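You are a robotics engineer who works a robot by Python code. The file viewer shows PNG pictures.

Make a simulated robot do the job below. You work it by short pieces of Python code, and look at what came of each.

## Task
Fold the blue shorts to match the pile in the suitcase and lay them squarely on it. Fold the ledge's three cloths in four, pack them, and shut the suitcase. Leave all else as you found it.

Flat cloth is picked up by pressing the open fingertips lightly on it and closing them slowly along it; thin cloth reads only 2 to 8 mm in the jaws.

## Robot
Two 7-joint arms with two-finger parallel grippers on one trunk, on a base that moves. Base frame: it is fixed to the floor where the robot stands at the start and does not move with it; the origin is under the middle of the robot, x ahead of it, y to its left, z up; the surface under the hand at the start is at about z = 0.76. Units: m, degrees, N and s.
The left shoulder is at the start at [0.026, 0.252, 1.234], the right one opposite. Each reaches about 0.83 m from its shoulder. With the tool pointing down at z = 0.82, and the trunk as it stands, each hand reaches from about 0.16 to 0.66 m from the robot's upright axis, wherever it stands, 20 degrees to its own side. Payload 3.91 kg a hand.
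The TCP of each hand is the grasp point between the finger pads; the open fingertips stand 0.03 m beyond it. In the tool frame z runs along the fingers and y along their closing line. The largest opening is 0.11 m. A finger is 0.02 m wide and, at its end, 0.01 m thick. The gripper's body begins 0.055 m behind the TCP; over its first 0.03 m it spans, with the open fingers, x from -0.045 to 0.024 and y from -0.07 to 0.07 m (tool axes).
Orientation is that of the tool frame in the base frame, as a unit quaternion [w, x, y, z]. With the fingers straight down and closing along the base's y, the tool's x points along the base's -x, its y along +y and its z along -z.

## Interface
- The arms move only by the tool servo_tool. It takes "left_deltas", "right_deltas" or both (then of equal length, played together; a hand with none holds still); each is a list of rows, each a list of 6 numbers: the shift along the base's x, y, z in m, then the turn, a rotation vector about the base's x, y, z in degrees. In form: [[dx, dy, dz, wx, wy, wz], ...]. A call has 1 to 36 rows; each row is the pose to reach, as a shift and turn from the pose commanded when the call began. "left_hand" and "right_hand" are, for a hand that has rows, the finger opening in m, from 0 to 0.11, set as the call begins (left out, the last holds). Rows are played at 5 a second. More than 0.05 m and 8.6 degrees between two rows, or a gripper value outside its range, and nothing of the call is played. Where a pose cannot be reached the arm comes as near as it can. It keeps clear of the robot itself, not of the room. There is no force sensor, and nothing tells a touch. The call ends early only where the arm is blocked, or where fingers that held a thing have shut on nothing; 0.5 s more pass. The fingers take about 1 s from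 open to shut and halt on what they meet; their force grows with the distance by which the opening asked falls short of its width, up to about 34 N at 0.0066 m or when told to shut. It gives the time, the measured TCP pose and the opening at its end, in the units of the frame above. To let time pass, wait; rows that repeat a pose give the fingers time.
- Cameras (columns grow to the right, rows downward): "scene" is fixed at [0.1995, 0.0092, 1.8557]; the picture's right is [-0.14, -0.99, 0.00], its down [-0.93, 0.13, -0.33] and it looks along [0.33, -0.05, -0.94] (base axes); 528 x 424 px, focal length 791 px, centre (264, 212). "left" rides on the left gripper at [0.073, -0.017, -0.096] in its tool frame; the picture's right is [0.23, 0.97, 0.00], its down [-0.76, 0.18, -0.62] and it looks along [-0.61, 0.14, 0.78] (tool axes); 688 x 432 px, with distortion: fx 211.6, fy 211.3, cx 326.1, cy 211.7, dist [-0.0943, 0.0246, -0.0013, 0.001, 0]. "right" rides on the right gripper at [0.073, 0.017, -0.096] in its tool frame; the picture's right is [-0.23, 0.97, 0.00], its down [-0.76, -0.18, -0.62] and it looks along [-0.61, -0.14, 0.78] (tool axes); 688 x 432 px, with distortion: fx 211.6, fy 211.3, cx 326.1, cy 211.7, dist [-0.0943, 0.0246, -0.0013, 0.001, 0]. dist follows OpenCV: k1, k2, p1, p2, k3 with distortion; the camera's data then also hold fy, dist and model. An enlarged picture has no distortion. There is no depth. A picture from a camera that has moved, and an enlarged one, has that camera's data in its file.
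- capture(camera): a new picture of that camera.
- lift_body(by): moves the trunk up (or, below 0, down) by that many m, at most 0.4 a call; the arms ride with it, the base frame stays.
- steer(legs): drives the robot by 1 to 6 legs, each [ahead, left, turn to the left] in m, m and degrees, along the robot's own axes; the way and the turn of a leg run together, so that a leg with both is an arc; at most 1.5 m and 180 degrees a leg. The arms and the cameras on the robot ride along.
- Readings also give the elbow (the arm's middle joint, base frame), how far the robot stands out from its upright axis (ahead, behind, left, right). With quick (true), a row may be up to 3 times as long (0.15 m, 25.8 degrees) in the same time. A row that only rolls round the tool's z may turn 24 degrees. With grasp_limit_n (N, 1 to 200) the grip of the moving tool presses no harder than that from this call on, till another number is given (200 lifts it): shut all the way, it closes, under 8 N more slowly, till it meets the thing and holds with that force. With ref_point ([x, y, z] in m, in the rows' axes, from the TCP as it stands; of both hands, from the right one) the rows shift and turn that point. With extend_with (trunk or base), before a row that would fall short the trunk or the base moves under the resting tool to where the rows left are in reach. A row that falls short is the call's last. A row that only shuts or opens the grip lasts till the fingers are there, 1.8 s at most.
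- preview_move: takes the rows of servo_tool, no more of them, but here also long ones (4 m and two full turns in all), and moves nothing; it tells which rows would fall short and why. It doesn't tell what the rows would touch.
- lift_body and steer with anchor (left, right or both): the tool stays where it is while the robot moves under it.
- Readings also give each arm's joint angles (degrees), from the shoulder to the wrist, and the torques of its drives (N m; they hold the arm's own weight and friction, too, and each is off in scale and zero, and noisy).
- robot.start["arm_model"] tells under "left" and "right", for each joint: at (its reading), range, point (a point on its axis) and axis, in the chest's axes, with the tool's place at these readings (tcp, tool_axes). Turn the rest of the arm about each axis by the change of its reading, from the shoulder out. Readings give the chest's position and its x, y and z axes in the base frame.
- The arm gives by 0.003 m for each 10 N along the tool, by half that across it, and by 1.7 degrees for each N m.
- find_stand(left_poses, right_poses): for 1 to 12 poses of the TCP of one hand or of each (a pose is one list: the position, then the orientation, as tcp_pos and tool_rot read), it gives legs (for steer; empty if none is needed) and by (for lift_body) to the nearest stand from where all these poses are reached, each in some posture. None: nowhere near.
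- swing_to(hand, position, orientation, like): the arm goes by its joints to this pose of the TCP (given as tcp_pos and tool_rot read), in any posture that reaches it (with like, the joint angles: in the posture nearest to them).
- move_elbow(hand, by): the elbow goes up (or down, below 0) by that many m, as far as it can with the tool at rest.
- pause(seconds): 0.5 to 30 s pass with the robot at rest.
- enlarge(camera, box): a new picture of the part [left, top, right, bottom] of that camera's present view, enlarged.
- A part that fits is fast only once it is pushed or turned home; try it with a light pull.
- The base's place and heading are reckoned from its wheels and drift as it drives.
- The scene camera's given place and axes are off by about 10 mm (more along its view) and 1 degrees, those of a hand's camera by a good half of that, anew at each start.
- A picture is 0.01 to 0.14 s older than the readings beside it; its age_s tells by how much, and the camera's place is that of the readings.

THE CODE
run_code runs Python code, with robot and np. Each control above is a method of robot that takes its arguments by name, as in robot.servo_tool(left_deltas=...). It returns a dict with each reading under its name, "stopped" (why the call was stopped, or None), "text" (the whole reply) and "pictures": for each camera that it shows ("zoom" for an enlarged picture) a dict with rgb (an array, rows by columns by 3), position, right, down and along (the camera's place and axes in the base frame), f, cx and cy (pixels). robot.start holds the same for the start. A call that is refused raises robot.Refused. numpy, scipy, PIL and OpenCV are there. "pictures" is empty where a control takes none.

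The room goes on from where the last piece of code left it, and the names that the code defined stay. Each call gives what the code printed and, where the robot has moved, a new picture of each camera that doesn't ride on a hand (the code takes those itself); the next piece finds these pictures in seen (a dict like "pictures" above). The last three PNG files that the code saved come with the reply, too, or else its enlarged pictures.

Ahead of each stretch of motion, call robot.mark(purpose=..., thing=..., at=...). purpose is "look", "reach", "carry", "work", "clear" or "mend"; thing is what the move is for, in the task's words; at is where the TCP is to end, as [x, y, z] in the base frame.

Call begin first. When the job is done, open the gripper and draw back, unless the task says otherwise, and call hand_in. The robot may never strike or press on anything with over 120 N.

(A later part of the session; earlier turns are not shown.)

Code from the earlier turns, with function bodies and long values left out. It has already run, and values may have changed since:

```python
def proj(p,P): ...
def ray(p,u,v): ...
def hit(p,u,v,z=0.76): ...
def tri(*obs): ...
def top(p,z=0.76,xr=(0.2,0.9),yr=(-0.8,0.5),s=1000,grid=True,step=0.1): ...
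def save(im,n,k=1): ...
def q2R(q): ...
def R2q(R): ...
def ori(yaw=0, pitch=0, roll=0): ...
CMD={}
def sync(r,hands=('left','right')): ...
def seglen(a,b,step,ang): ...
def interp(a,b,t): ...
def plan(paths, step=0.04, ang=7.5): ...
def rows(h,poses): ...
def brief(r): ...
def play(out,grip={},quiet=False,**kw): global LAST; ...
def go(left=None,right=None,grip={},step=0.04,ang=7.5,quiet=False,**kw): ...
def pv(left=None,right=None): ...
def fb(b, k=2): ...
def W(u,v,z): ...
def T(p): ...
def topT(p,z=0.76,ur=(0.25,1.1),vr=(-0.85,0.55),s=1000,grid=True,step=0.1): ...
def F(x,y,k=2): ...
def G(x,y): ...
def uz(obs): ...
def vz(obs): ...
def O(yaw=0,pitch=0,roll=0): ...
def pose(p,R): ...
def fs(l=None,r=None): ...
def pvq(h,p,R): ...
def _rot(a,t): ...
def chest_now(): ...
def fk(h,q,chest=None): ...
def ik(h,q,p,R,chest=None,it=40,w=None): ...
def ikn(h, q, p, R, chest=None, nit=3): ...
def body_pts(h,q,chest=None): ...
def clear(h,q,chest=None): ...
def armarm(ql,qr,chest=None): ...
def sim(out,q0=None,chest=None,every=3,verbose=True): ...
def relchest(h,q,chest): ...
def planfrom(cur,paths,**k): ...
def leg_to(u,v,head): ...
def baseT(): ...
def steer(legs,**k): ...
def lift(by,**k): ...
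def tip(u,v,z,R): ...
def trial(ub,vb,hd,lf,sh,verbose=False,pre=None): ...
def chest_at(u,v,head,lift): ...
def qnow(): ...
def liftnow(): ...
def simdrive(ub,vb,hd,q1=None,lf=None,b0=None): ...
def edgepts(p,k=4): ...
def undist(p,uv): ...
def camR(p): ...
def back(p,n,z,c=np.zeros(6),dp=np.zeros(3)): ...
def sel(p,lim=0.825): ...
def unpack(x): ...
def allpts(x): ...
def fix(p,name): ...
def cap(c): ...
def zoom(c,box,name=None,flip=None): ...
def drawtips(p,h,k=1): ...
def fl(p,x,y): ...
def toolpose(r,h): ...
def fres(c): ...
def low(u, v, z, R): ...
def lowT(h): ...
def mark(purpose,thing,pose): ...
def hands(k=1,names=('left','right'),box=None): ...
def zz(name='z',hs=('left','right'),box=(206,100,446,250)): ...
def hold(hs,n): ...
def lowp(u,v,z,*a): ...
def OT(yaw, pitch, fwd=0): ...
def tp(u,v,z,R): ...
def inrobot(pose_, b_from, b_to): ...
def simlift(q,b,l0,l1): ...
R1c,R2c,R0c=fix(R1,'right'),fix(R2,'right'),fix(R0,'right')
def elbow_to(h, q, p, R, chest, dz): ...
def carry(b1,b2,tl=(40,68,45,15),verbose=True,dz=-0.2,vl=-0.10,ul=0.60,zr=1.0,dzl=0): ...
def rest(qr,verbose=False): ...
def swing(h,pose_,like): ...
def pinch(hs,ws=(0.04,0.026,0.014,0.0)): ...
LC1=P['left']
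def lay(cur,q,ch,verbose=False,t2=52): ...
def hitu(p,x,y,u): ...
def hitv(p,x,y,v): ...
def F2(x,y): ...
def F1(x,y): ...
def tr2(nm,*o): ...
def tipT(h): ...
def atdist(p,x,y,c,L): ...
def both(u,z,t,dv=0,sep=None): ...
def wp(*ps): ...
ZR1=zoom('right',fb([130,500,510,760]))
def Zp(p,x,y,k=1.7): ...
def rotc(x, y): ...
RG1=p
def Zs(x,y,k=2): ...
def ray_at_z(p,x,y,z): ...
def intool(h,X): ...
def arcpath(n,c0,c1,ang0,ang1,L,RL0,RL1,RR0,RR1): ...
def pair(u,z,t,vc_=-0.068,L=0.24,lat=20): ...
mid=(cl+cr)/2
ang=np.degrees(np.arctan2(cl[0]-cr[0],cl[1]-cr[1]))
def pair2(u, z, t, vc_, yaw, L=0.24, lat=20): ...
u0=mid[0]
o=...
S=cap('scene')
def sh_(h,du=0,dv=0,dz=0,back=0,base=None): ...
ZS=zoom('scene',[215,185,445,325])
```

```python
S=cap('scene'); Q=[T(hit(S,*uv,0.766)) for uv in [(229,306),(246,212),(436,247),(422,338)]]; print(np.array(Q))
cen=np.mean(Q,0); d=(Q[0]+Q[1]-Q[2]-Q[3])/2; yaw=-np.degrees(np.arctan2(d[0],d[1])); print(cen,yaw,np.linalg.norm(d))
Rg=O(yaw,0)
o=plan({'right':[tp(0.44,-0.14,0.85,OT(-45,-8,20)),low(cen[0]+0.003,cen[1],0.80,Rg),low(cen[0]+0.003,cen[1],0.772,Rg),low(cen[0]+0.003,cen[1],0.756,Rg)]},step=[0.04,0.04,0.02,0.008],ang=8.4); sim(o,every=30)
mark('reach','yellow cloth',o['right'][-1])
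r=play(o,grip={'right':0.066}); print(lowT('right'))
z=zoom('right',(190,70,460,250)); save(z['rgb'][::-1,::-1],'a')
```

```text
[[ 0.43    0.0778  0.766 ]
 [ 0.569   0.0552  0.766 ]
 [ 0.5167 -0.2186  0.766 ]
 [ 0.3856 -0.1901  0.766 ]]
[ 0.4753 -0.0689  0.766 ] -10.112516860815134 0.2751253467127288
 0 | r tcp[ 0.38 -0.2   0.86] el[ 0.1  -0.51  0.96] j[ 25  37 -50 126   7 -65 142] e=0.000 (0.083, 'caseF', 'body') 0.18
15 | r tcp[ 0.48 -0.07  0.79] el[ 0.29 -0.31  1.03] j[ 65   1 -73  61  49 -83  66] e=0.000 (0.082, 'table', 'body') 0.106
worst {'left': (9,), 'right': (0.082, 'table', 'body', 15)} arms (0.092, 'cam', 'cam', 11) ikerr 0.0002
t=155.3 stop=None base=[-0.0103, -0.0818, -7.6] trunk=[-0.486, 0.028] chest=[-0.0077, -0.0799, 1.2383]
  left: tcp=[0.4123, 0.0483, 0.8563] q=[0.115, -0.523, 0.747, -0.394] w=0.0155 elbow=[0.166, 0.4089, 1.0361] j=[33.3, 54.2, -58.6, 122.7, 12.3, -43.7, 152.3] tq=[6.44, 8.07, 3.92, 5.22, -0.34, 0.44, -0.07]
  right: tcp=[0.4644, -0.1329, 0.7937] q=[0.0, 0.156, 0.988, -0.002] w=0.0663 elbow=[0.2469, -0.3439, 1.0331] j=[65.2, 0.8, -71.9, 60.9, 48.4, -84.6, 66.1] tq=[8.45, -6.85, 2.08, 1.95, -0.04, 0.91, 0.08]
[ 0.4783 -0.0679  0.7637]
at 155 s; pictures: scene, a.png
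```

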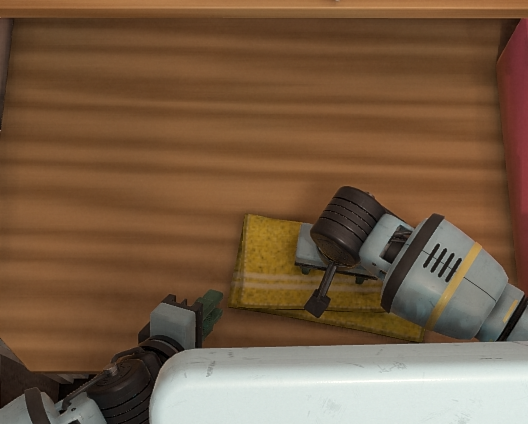

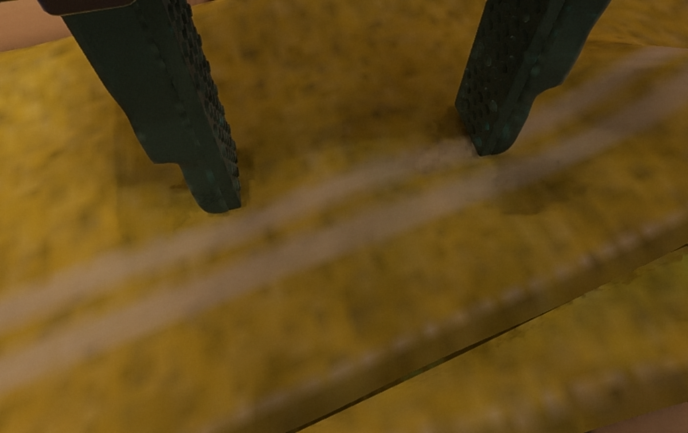

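```python
r=pinch(('right',),(0.05,0.035,0.02,0.0))
z=zoom('right',(190,50,460,230)); save(z['rgb'][::-1,::-1],'a')
```

```text
156.1 [0.0508] None
156.9 [0.0325] None
157.7 [0.0205] None
158.5 [0.0081] None
[array([ 0.4796, -0.066 ,  0.7635])]
at 159 s; pictures: scene, a.png
```

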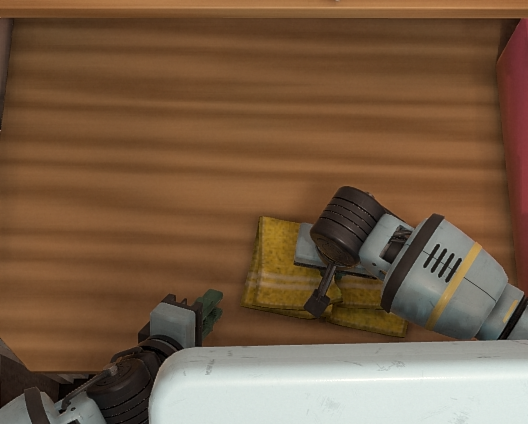

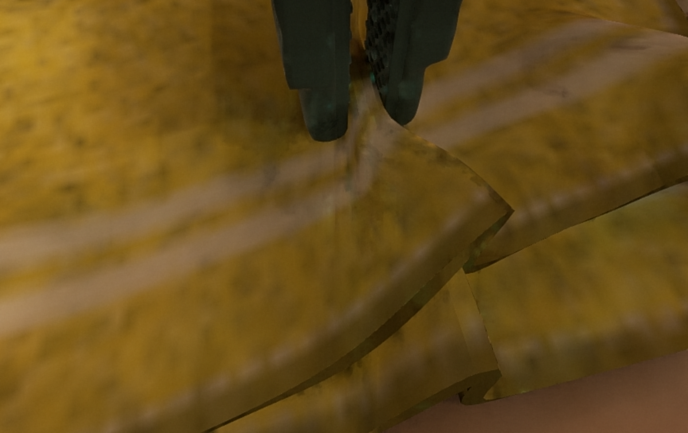

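```python
mark('carry','yellow cloth',tp(0.61,-0.50,0.83,O(0,10)))
o=plan({'right':[low(0.479,-0.068,0.80,Rg),tp(0.49,-0.085,0.93,O(-5,5))],'left':[sh_('left',0.02,-0.005,0.01),tp(0.50,0.13,0.88,OT(60,-12,35))]},step=[0.015,0.03]); sim(o,every=30)
r=play(o)
P=hands(1.3)
```

```text
0 | l tcp[0.41 0.1  0.86] el[0.11 0.43 1.04] j[ 35  54 -59 122  14 -44 151] e=0.000 (0.004, 'wallL', 'elbow') | r tcp[ 0.48 -0.07  0.8 ] el[ 0.29 -0.31  1.03] j[ 65   1 -71  63  49 -86  67] e=0.000 (0.097, 'table', 'body') 0.096
 7 | l tcp[0.49 0.14 0.91] el[0.21 0.41 1.09] j[ 63  50 -69 112  43 -65 118] e=0.000 (0.017, 'wallL', 'elbow') | r tcp[ 0.49 -0.08  0.96] el[ 0.33 -0.35  1.09] j[  76    8  -67   83   55 -102   70] e=0.000 (0.134, 'caseF', 'elbow') 0.103
worst {'left': (0.004, 'wallL', 'elbow', 0), 'right': (0.097, 'table', 'body', 0)} arms (0.075, 'cam', 'cam', 3) ikerr 0.0002
t=160.6 stop=None base=[-0.0103, -0.0818, -7.6] trunk=[-0.486, 0.028] chest=[-0.0057, -0.0801, 1.2379]
  left: tcp=[0.499, 0.0687, 0.9062] q=[0.159, -0.398, 0.879, -0.211] w=0.0155 elbow=[0.2589, 0.3811, 1.0878] j=[62.4, 50.7, -67.7, 112.7, 43.3, -65.0, 117.9] tq=[10.92, 6.03, 5.53, 4.02, -0.17, 0.19, -0.06]
  right: tcp=[0.4706, -0.1503, 0.9603] q=[0.043, 0.116, 0.992, -0.003] w=0.0077 elbow=[0.2751, -0.39, 1.086] j=[75.6, 7.8, -65.5, 83.9, 54.2, -103.1, 70.4] tq=[14.69, -6.76, 5.54, 3.93, -0.3, 0.04, 0.07]
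at 161 s; pictures: scene, hands.png
```

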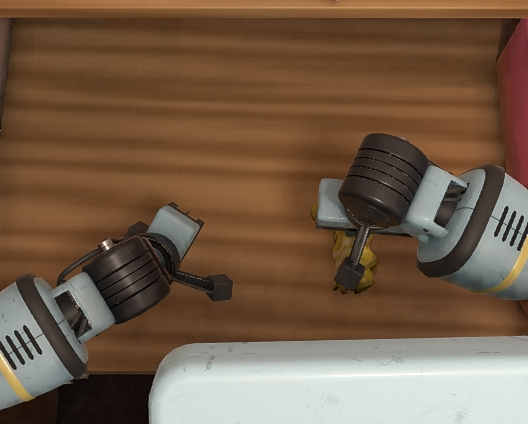

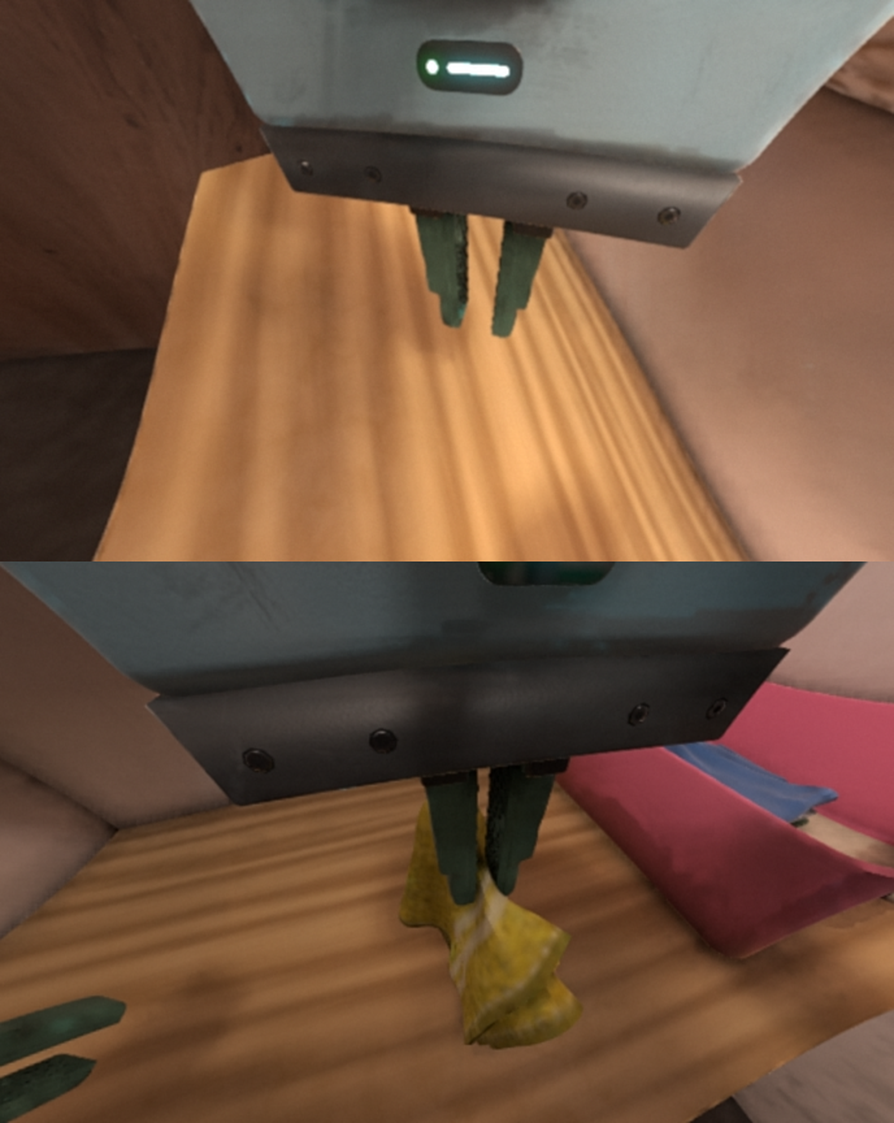

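```python
z=zoom('right',(220,40,420,260)); save(z['rgb'][::-1,::-1],'a',1.6)
ZS=zoom('scene',[285,170,405,310]); save(ZS['rgb'],'b',1.5)
```

```text
at 164 s; pictures: a.png, b.png
```

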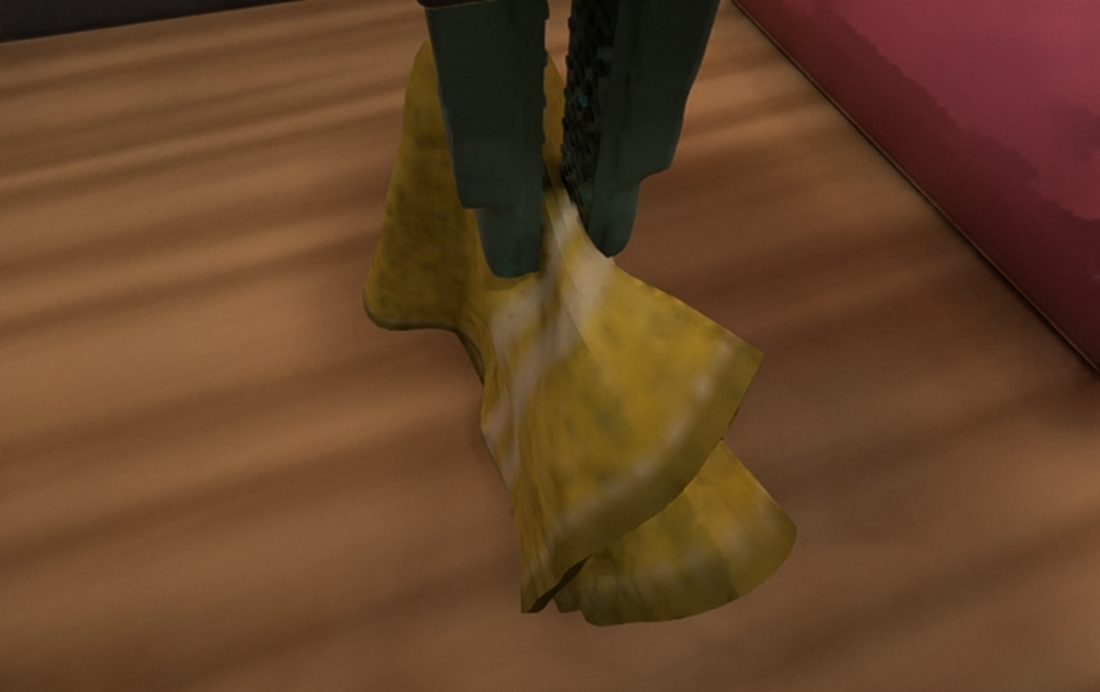

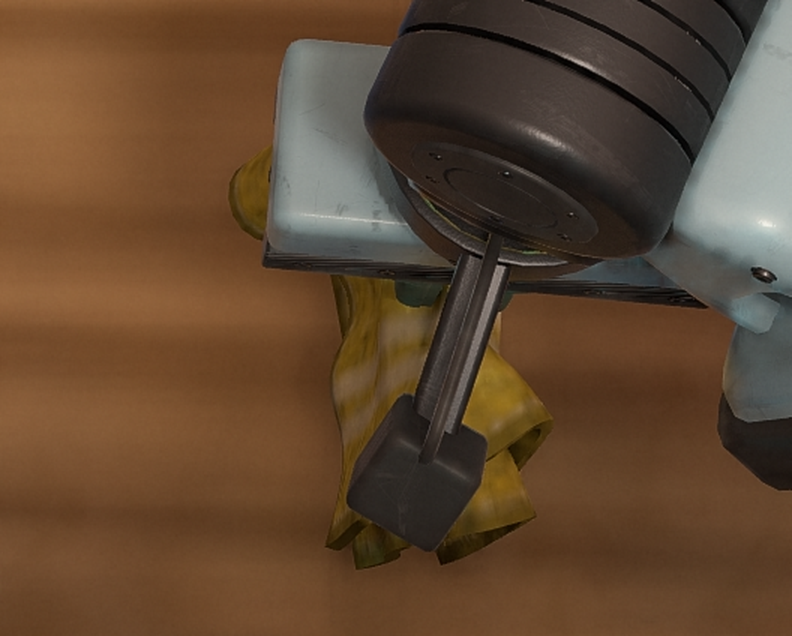

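```python
o=plan({'right':[tp(0.53,-0.20,1.05,O(0,12)),tp(0.58,-0.42,1.06,O(0,12)),tp(0.605,-0.55,0.99,O(0,7)),tp(0.605,-0.555,0.945,O(0,5))]},step=[0.035,0.035,0.03,0.02]); q=sim(o,every=6)
o2=planfrom({'right':o['right'][-1]},{'right':[tp(0.605,-0.50,0.90,O(0,5,-5)),tp(0.605,-0.425,0.835,O(0,5,-8))]},step=0.02); sim(o2,q,every=30)
r=play(o)
p=cap('right'); save(p['rgb'][::-1,::-1],'a',1.6)
```

```text
0 | r tcp[ 0.49 -0.11  0.98] el[ 0.33 -0.37  1.1 ] j[  78   12  -66   87   57 -104   69] e=0.000 (0.142, 'caseF', 'elbow') 0.133
 6 | r tcp[ 0.54 -0.26  1.08] el[ 0.31 -0.49  1.18] j[  91   34  -65   95   70 -101   54] e=0.000 (0.104, 'ledge', 'body') 0.314
12 | r tcp[ 0.58 -0.44  1.08] el[ 0.27 -0.56  1.19] j[ 90  48 -62  80  72 -96  28] e=0.000 (0.095, 'ledge', 'body') 0.372
18 | r tcp[ 0.6  -0.55  1.  ] el[ 0.27 -0.55  1.18] j[ 88  46 -64  54  72 -89   5] e=0.000 (0.121, 'wallR', 'body') 0.372
20 | r tcp[ 0.6  -0.56  0.97] el[ 0.28 -0.54  1.17] j[ 86  44 -65  50  72 -86   3] e=0.000 (0.118, 'wallR', 'body') 0.372
worst {'left': (9,), 'right': (0.081, 'ledge', 'body', 10)} arms (0.133, 'cam', 'body', 0) ikerr 0.0001
 0 | r tcp[ 0.6  -0.54  0.96] el[ 0.28 -0.54  1.16] j[ 85  43 -65  52  71 -85   6] e=0.000 (0.134, 'wallR', 'body') 0.372
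 9 | r tcp[ 0.6  -0.42  0.86] el[ 0.3  -0.49  1.11] j[ 78  32 -72  57  60 -80  25] e=0.000 (0.009, 'caseL', 'body') 0.372
worst {'left': (9,), 'right': (0.009, 'caseL', 'body', 9)} arms (0.372, 'upper', 'upper', 0) ikerr 0.0
t=168.9 stop=None base=[-0.0103, -0.0817, -7.6] trunk=[-0.486, 0.028] chest=[-0.0057, -0.08, 1.2376]
  left: tcp=[0.4984, 0.0678, 0.9066] q=[0.159, -0.398, 0.878, -0.212] w=0.0155 elbow=[0.259, 0.381, 1.0869] j=[62.4, 50.6, -67.6, 112.8, 43.2, -65.0, 118.0] tq=[10.34, 5.67, 5.43, 3.22, -0.32, 0.38, -0.09]
  right: tcp=[0.52, -0.6316, 0.9746] q=[0.042, 0.07, 0.997, -0.004] w=0.0077 elbow=[0.2, -0.574, 1.1642] j=[85.7, 43.7, -63.5, 49.8, 70.8, -86.8, 3.2] tq=[14.7, 3.22, 5.1, 2.74, -0.08, 0.12, 0.05]
at 169 s; pictures: scene, a.png
```

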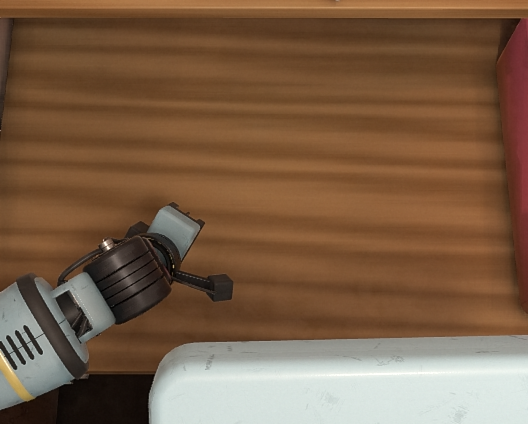

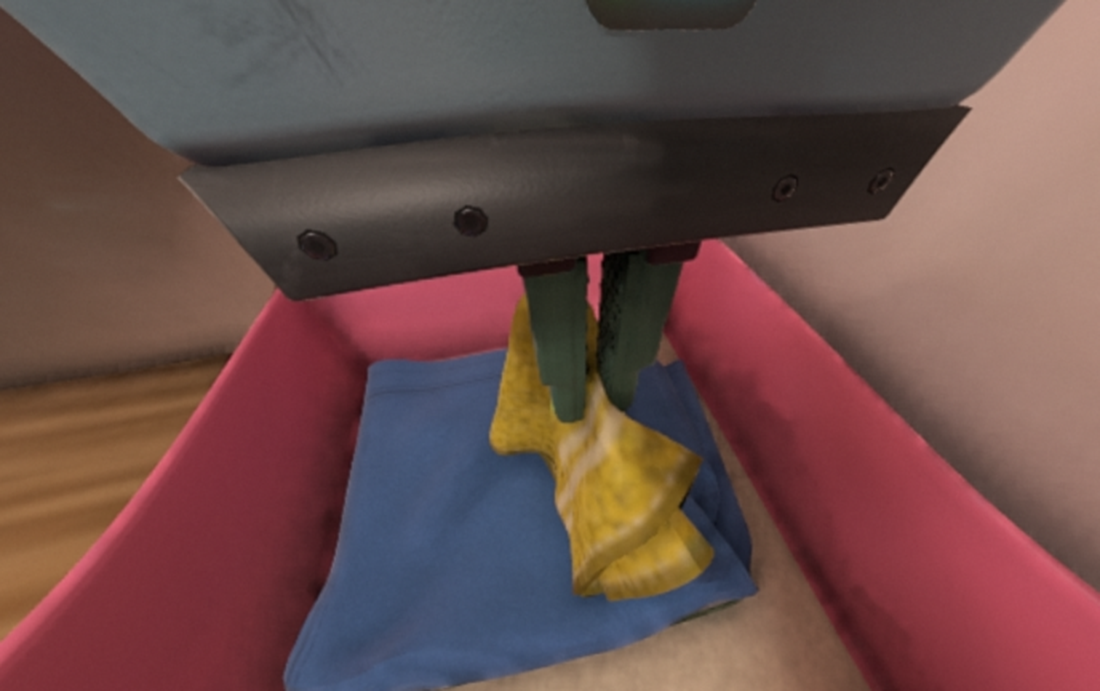

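```python
o=plan({'right':[tp(0.607,-0.575,0.926,O(0,5)),tp(0.607,-0.50,0.90,O(0,5,-4)),tp(0.607,-0.435,0.836,O(0,5,-8))]},step=0.018); q=sim(o,verbose=False)
r=play(o,quiet=True); print(r['stopped'],tipT('right'),r['right_grip_width'])
p=cap('right'); save(p['rgb'][::-1,::-1],'a',1.6)
```

```text
worst {'left': (9,), 'right': (0.016, 'caseL', 'body', 12)} arms (0.372, 'upper', 'upper', 0) ikerr 0.0
None [ 0.6068 -0.4341  0.8357] 0.0077
at 173 s; pictures: scene, a.png
```

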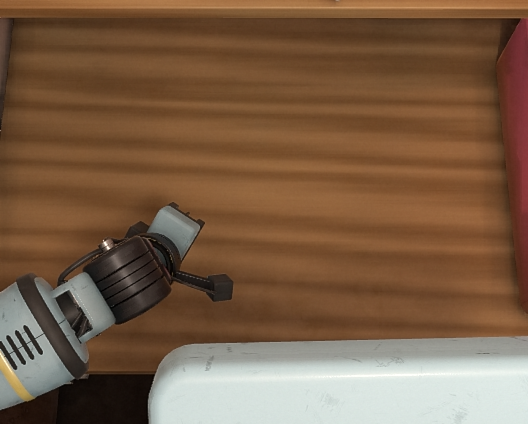

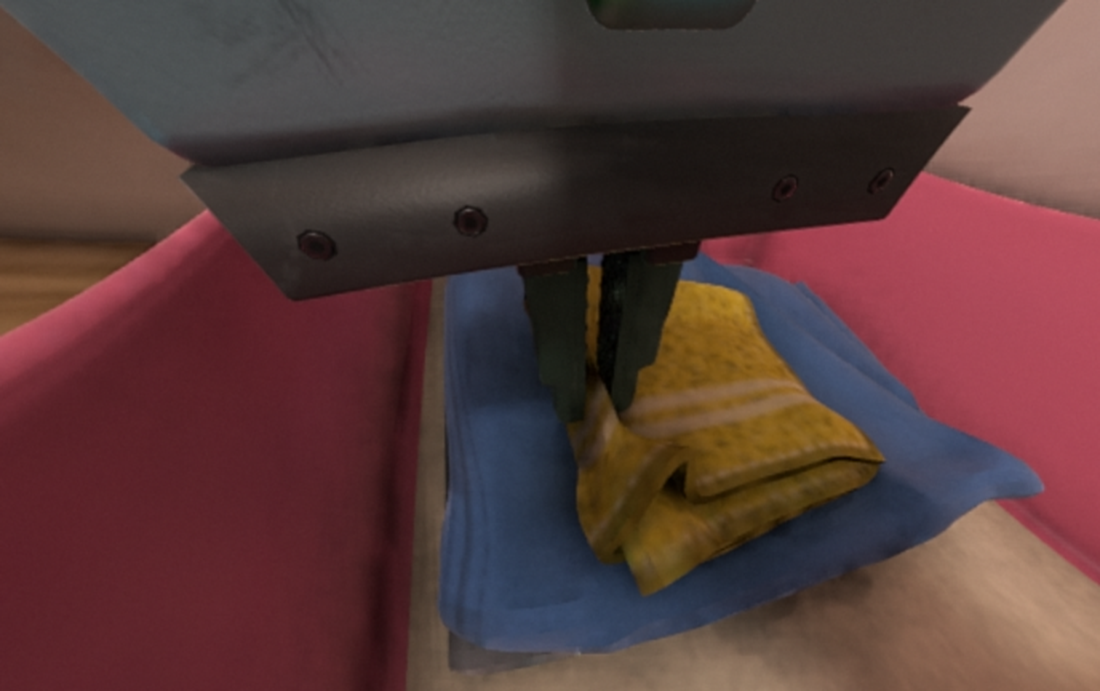

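```python
mark('clear','yellow cloth',tp(0.57,-0.40,0.99,O(0,10)))
o=plan({'right':[tp(0.607,-0.425,0.836,O(0,5,-3)),tp(0.607,-0.392,0.84,O(0,5,4)),tp(0.60,-0.39,0.88,O(0,5,2)),tp(0.56,-0.42,0.99,O(0,10))]},step=[0.006,0.012,0.02,0.035]); q=sim(o,verbose=False)
r=play(o,grip={'right':0.028},quiet=True); print(r['stopped'])
p=cap('right'); z=zoom('right',(200,20,440,190)); save(z['rgb'][::-1,::-1],'a',1.6)
save(topT(p,0.825,ur=(0.42,0.85),vr=(-0.75,-0.3),s=1600,step=0.05),'b')
```

```text
worst {'left': (9,), 'right': (0.017, 'caseL', 'body', 0)} arms (0.372, 'upper', 'upper', 0) ikerr 0.0002
None
at 176 s; pictures: scene, a.png, b.png
```

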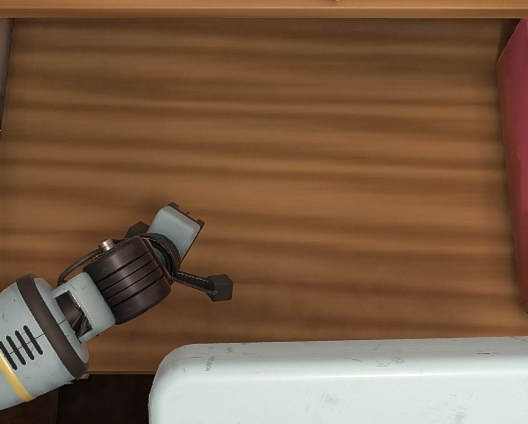

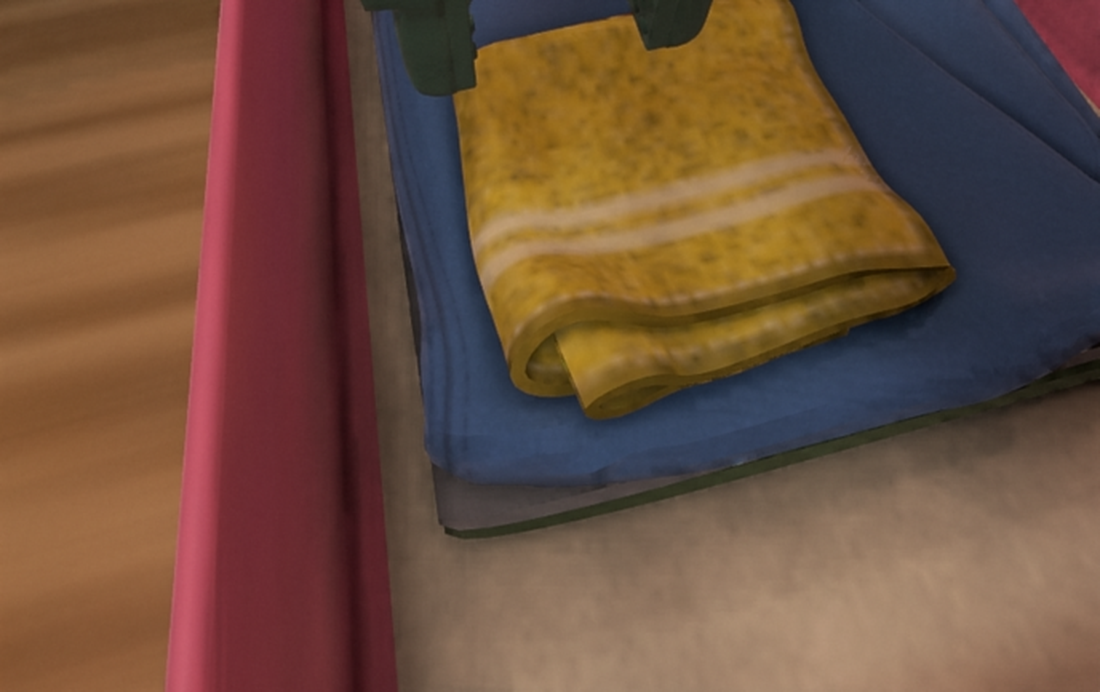

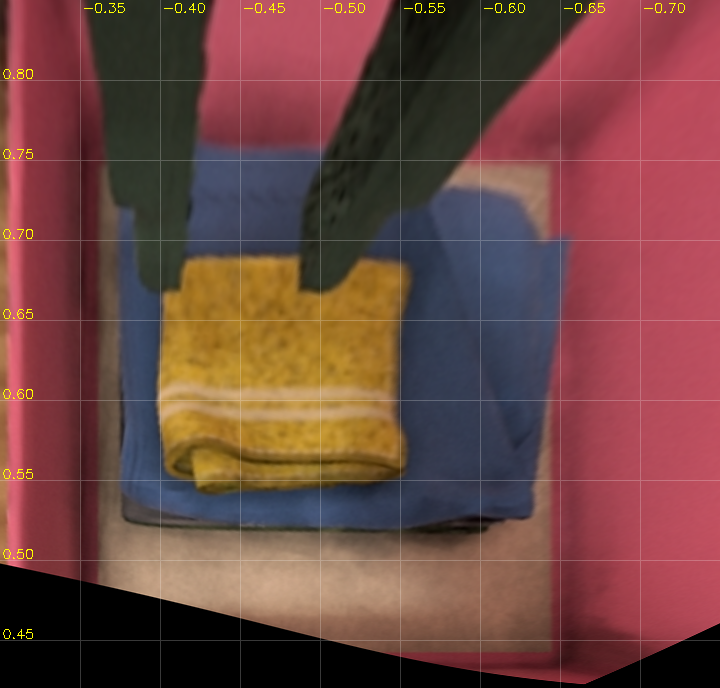

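```python
z=zoom('right',(225,75,385,150)); im=np.clip((z['rgb'][::-1,::-1]/255.)**0.7*300,0,255).astype(np.uint8); save(im,'a',1.8)
```

```text
at 176 s; pictures: a.png
```

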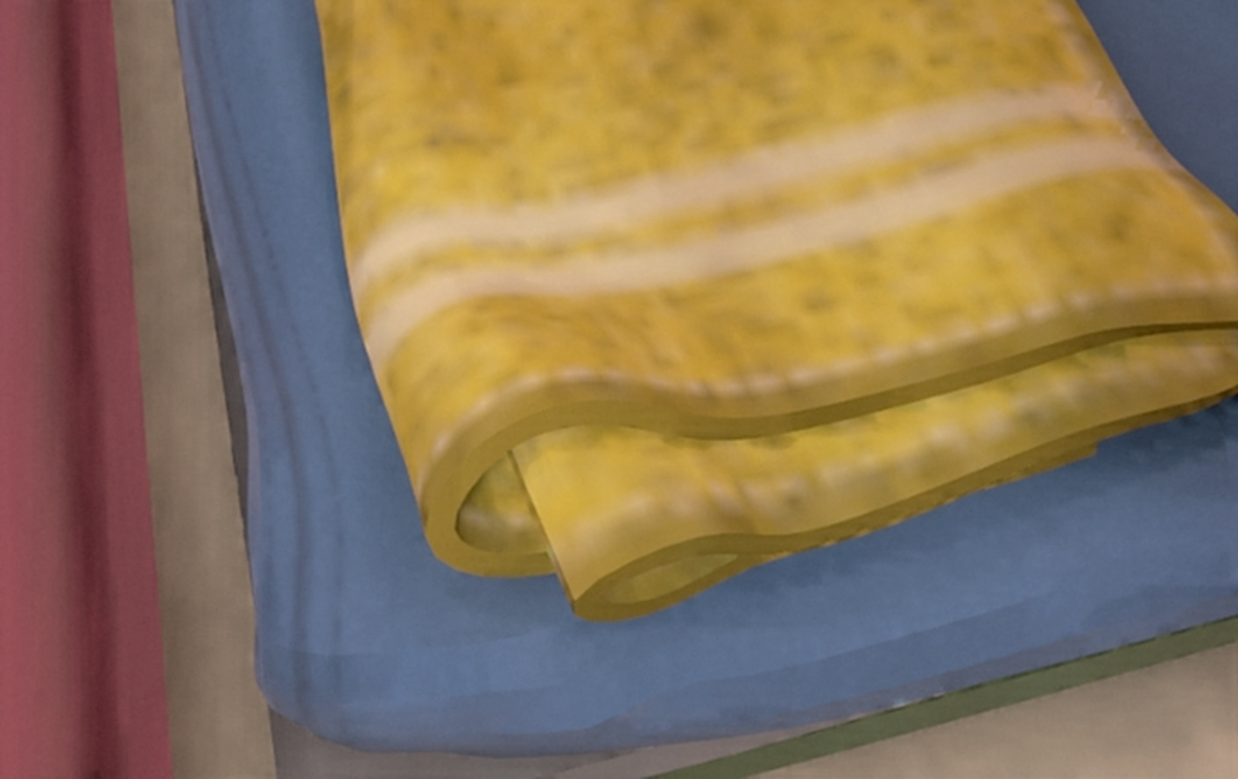

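```python
tr2('front-right',(ZR1,*Zp(ZR1,1020,643)),(LC1,*rotc(417,378)))
tr2('right-back',(ZR1,*Zp(ZR1,1056,135)),(LC1,*rotc(513,195)))
tr2('right-back',(ZR1,*Zp(ZR1,1056,135)),(R2c,*F(152,471)))
tr2('front-left',(ZR1,*Zp(ZR1,267,541)),(LC1,*rotc(160,281)))
tr2('curl top',(ZR1,*Zp(ZR1,975,515)),(LC1,*rotc(410,318)))
tr2('S bend',(ZR1,*Zp(ZR1,1063,395)),(LC1,*rotc(465,300)))
tr2('flower on edge',(ZR1,*Zp(ZR1,983,345)),(LC1,*rotc(440,262)))
```

```text
front-right [ 0.6853 -0.0649  1.1611] 0.0003
right-back [ 0.8107 -0.0382  1.1852] 0.0001
right-back [ 0.8174 -0.0341  1.1806] 0.0008
front-left [0.7602 0.1142 1.1573] 0.0019
curl top [ 0.706  -0.0521  1.1705] 0.0004
S bend [ 0.7335 -0.0574  1.1681] 0.0013
flower on edge [ 0.745  -0.0414  1.1766] 0.0001
at 176 s; pictures: none, as the robot has not moved
```

```python
Rg=O(10,30)
g=low(0.688,-0.056,1.155,Rg); pre=(g[0]-Rg.apply([0,0,0.035]),Rg)
o=plan({'right':[tp(0.57,-0.33,1.10,O(3,20)),tp(0.61,-0.17,1.20,O(7,28)),pre]},step=0.04); sim(o,every=30)
mark('reach','red cloth on the ledge',g)
r=play(o,grip={'right':0.044})
zr=zoom('right',(250,110,410,220)); save(zr['rgb'][::-1,::-1],'a',1.5)
RG2=cap('right'); save(RG2['rgb'][::-1,::-1],'b',1.5)
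```

```text
0 | r tcp[ 0.56 -0.4   1.05] el[ 0.26 -0.56  1.17] j[ 85  48 -63  91  70 -93  36] e=0.000 (0.093, 'ledge', 'body') 0.372
12 | r tcp[ 0.66 -0.06  1.22] el[ 0.35 -0.27  1.28] j[110  -6 -66  42  59 -85  34] e=0.000 (0.113, 'ledge', 'body') 0.266
worst {'left': (9,), 'right': (0.091, 'ledge', 'body', 1)} arms (0.266, 'wrist', 'cam', 12) ikerr 0.0001
t=179.3 stop=None base=[-0.0103, -0.0818, -7.6] trunk=[-0.486, 0.028] chest=[-0.0057, -0.0806, 1.2376]
  left: tcp=[0.4987, 0.0674, 0.9065] q=[0.159, -0.398, 0.878, -0.212] w=0.0155 elbow=[0.2589, 0.3809, 1.087] j=[62.4, 50.6, -67.6, 112.7, 43.2, -65.0, 118.0] tq=[10.34, 6.12, 5.62, 3.26, -0.33, 0.31, -0.07]
  right: tcp=[0.6496, -0.1511, 1.2165] q=[0.259, -0.017, 0.966, 0.007] w=0.0437 elbow=[0.3099, -0.3141, 1.2799] j=[110.1, -6.0, -65.2, 41.8, 58.4, -85.8, 34.3] tq=[16.37, -1.1, 3.82, 2.89, -0.64, 0.37, 0.13]
at 179 s; pictures: scene, a.png, b.png
```

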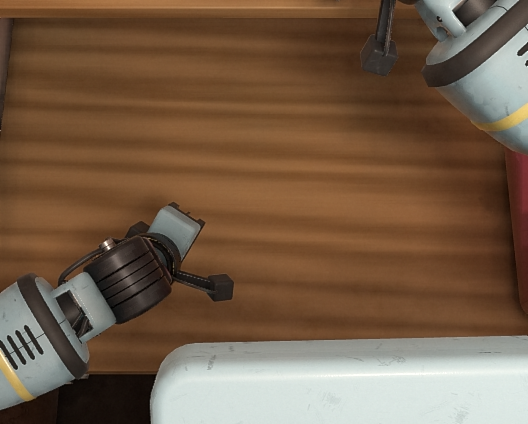

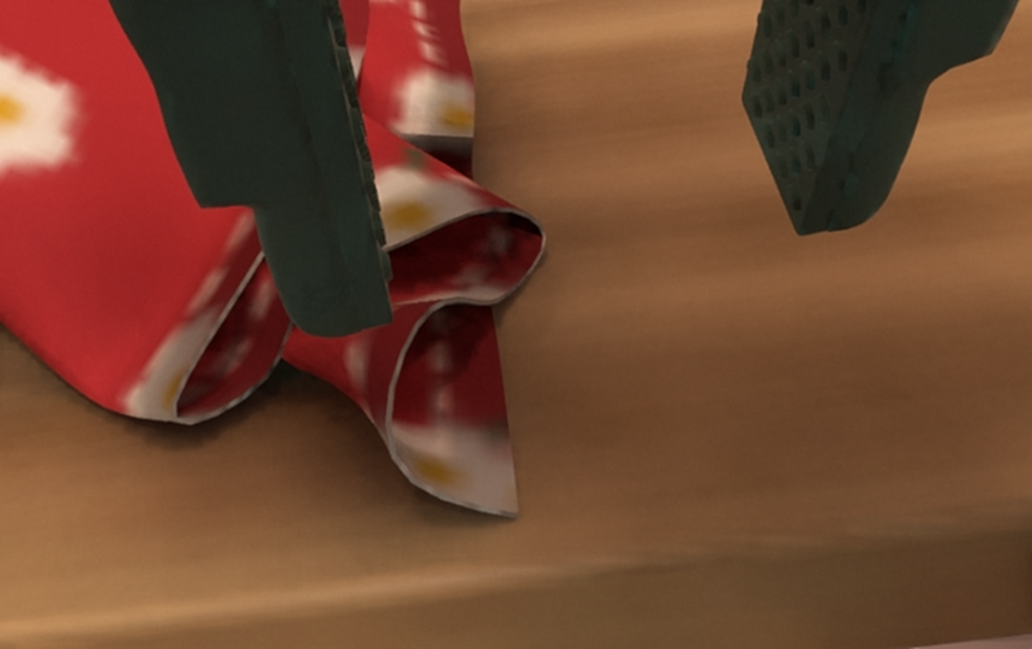

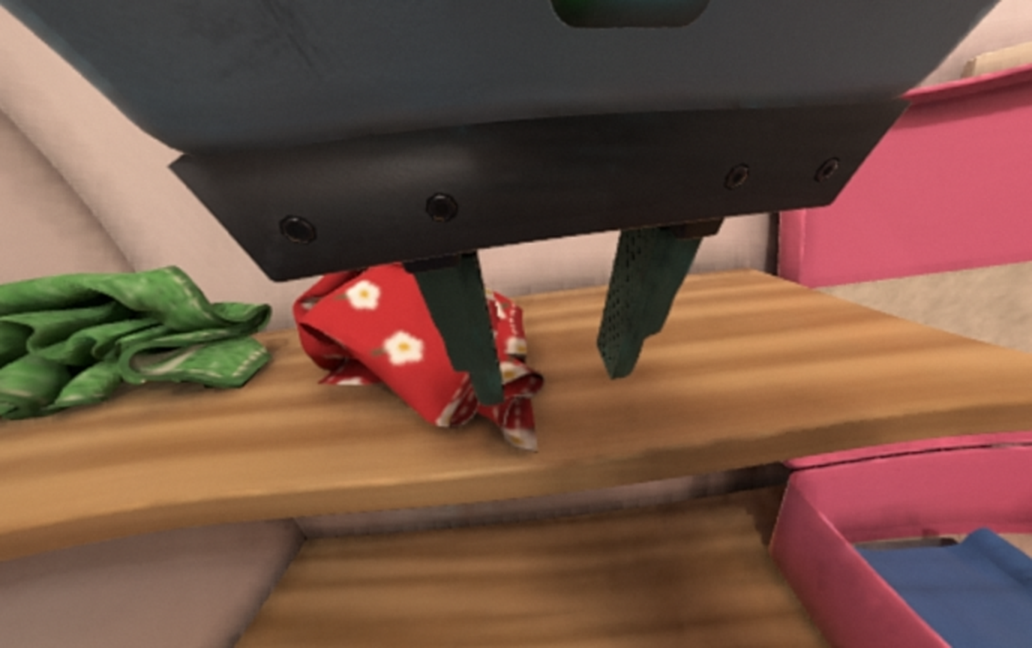

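```python
tr2('corner',(ZR1,*Zp(ZR1,1020,643)),(zr,*Zp(zr,517,516,1.5)))
tr2('curl low',(ZR1,*Zp(ZR1,935,652)),(zr,*Zp(zr,412,480,1.5)))
tr2('curl left',(ZR1,*Zp(ZR1,920,600)),(zr,*Zp(zr,390,410,1.5)))
tr2('curl top',(ZR1,*Zp(ZR1,960,518)),(zr,*Zp(zr,440,303,1.5)))
tr2('S',(ZR1,*Zp(ZR1,1063,398)),(zr,*Zp(zr,544,235,1.5)))
tr2('2nd corner?',(ZR1,*Zp(ZR1,990,362)),(zr,*Zp(zr,472,138,1.5)))
ZG2=zoom('right',[490,140,688,270]); save(ZG2['rgb'][::-1,::-1],'a',1.6)
```

```text
corner [ 0.7171 -0.0394  1.1152] 0.0036
curl low [ 0.7176 -0.0239  1.1219] 0.0015
curl left [ 0.724  -0.0214  1.1308] 0.0011
curl top [ 0.7294 -0.0322  1.1458] 0.0003
S [ 0.7514 -0.0483  1.1466] 0.0038
2nd corner? [ 0.7486 -0.0393  1.1668] 0.0017
at 179 s; pictures: a.png
```

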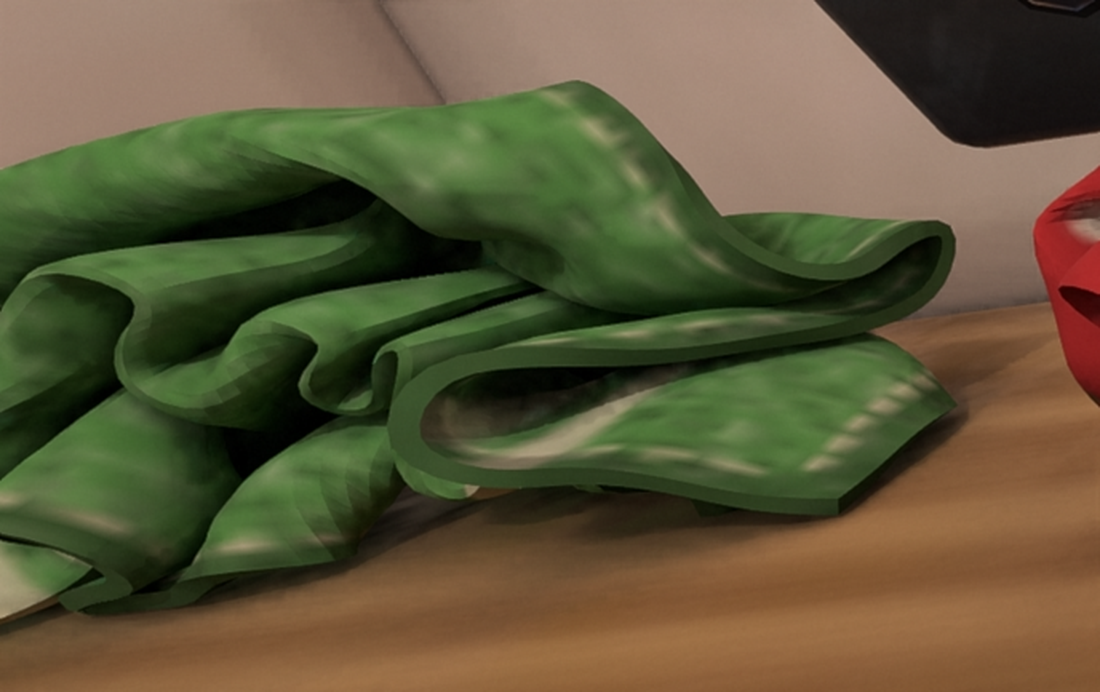

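```python
for nm,xy,z in [('corner',(517,516),1.156),('curl low',(412,480),1.156),('curl left',(390,410),1.163),('curl top',(440,303),1.172),('S',(544,235),1.168),('edge',(300,595),1.151),('edge',(800,540),1.151)]: print(nm,T(hit(zr,*Zp(zr,*xy,1.5),z)))
print(T(hit(ZR1,*Zp(ZR1,1020,643),1.156)))
print('green corner',T(hit(ZG2,*Zp(ZG2,838,505,1.6),1.158)),T(hit(ZG2,*Zp(ZG2,955,405,1.6),1.158)))
tr2('green corner',(ZG2,*Zp(ZG2,838,505,1.6)),(RG1,*F(228,462,1.5)))
```

```text
corner [ 0.6689 -0.0459  1.156 ]
curl low [ 0.6768 -0.0332  1.156 ]
curl left [ 0.6815 -0.0313  1.163 ]
curl top [ 0.6896 -0.0384  1.172 ]
S [ 0.7094 -0.0517  1.168 ]
edge [ 0.6659 -0.0202  1.151 ]
edge [ 0.6655 -0.0775  1.151 ]
[ 0.6892 -0.0615  1.156 ]
green corner [0.7673 0.1906 1.158 ] [0.8212 0.2082 1.158 ]
green corner [0.7556 0.1764 1.1637] 0.0001
at 179 s; pictures: none, as the robot has not moved
```

```python
g=low(0.669,-0.041,1.153,Rg); pre=(g[0]-Rg.apply([0,0,0.018]),Rg)
r=go(right=[pre,g],step=[0.015,0.008],grip={'right':0.038},quiet=True); print(lowT('right'))
z1=zoom('right',(250,120,400,215))
r=pinch(('right',),(0.022,0.0))
z2=zoom('right',(250,120,400,215)); save(np.vstack([z1['rgb'][::-1,::-1],z2['rgb'][::-1,::-1]]),'z')
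```

```text
[ 0.6671 -0.0411  1.157 ]
181.3 [0.0217] None
182.2 [0.0015] None
[array([ 0.6684, -0.0444,  1.157 ])]
at 182 s; pictures: scene, z.png
```

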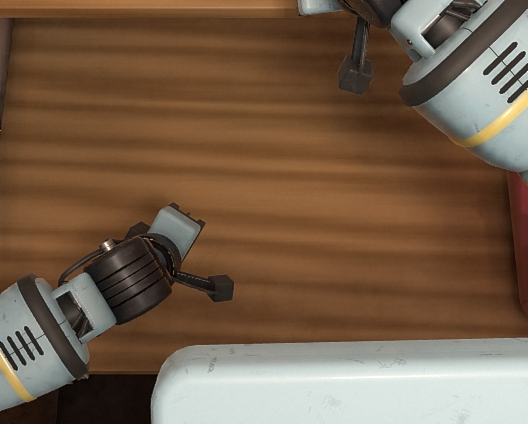

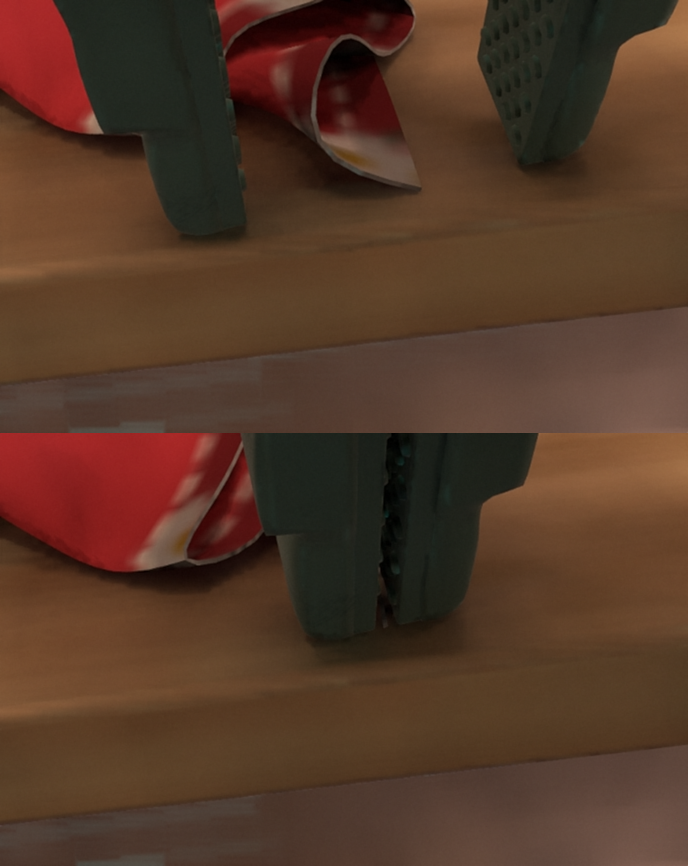

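```python
mark('carry','red cloth',tp(0.47,-0.14,1.28,O(10,48)))
o=plan({'right':[tp(0.665,-0.048,1.19,O(10,32)),tp(0.61,-0.08,1.26,O(10,40))]},step=0.018)
r=play(o,quiet=True); print(r['stopped'],r['right_grip_width'])
p=cap('right'); save(p['rgb'][::-1,::-1],'a',1.5)
```

```text
None 0.0015
at 185 s; pictures: scene, a.png
```

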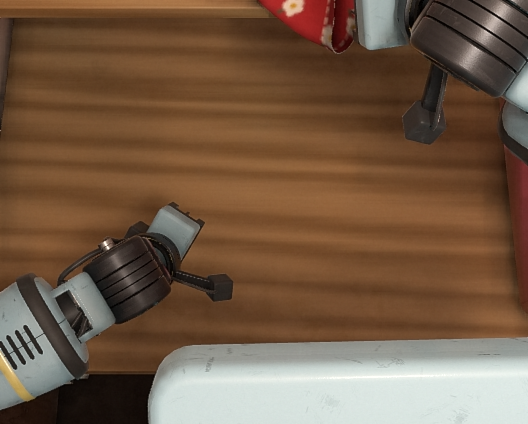

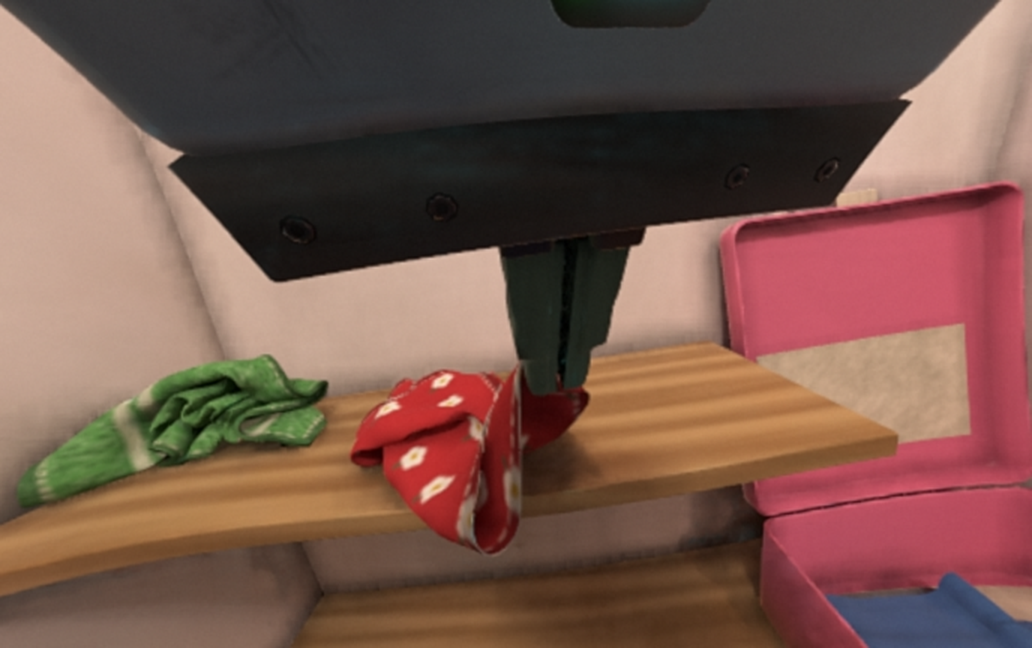

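```python
RG3=p
o=plan({'right':[tp(0.54,-0.12,1.31,O(10,45)),tp(0.47,-0.14,1.32,O(12,48))]},step=0.02); sim(o,every=30)
r=play(o)
r=robot.pause(seconds=1.5)
ZS=zoom('scene',[300,30,528,280]); save(ZS['rgb'],'b',2)
p=cap('right'); save(p['rgb'][::-1,::-1],'a',1.3)
```

```text
0 | r tcp[ 0.58 -0.09  1.29] el[ 0.35 -0.36  1.29] j[110  10 -63  82  56 -97  53] e=0.000 (0.215, 'ledge', 'body') 0.292
 8 | r tcp[ 0.45 -0.14  1.34] el[ 0.32 -0.45  1.33] j[ 119   26  -63  114   69 -103   69] e=0.000 (0.231, 'wallR', 'elbow') 0.347
worst {'left': (9,), 'right': (0.215, 'ledge', 'body', 0)} arms (0.292, 'motor', 'cam', 0) ikerr 0.0001
t=187.2 stop=None base=[-0.0103, -0.0817, -7.6] trunk=[-0.486, 0.028] chest=[-0.0057, -0.0799, 1.238]
  left: tcp=[0.4991, 0.0679, 0.9067] q=[0.159, -0.398, 0.878, -0.212] w=0.0155 elbow=[0.2591, 0.381, 1.0869] j=[62.4, 50.6, -67.6, 112.7, 43.2, -64.9, 118.0] tq=[10.11, 5.02, 4.8, 3.45, -0.34, 0.37, -0.04]
  right: tcp=[0.4237, -0.2048, 1.3393] q=[0.405, -0.033, 0.914, 0.013] w=0.0015 elbow=[0.251, -0.4951, 1.3419] j=[122.3, 26.8, -65.8, 113.7, 71.4, -100.3, 70.5] tq=[11.94, -1.83, 5.66, -2.66, -1.29, 0.33, 0.1]
at 190 s; pictures: scene, b.png, a.png
```

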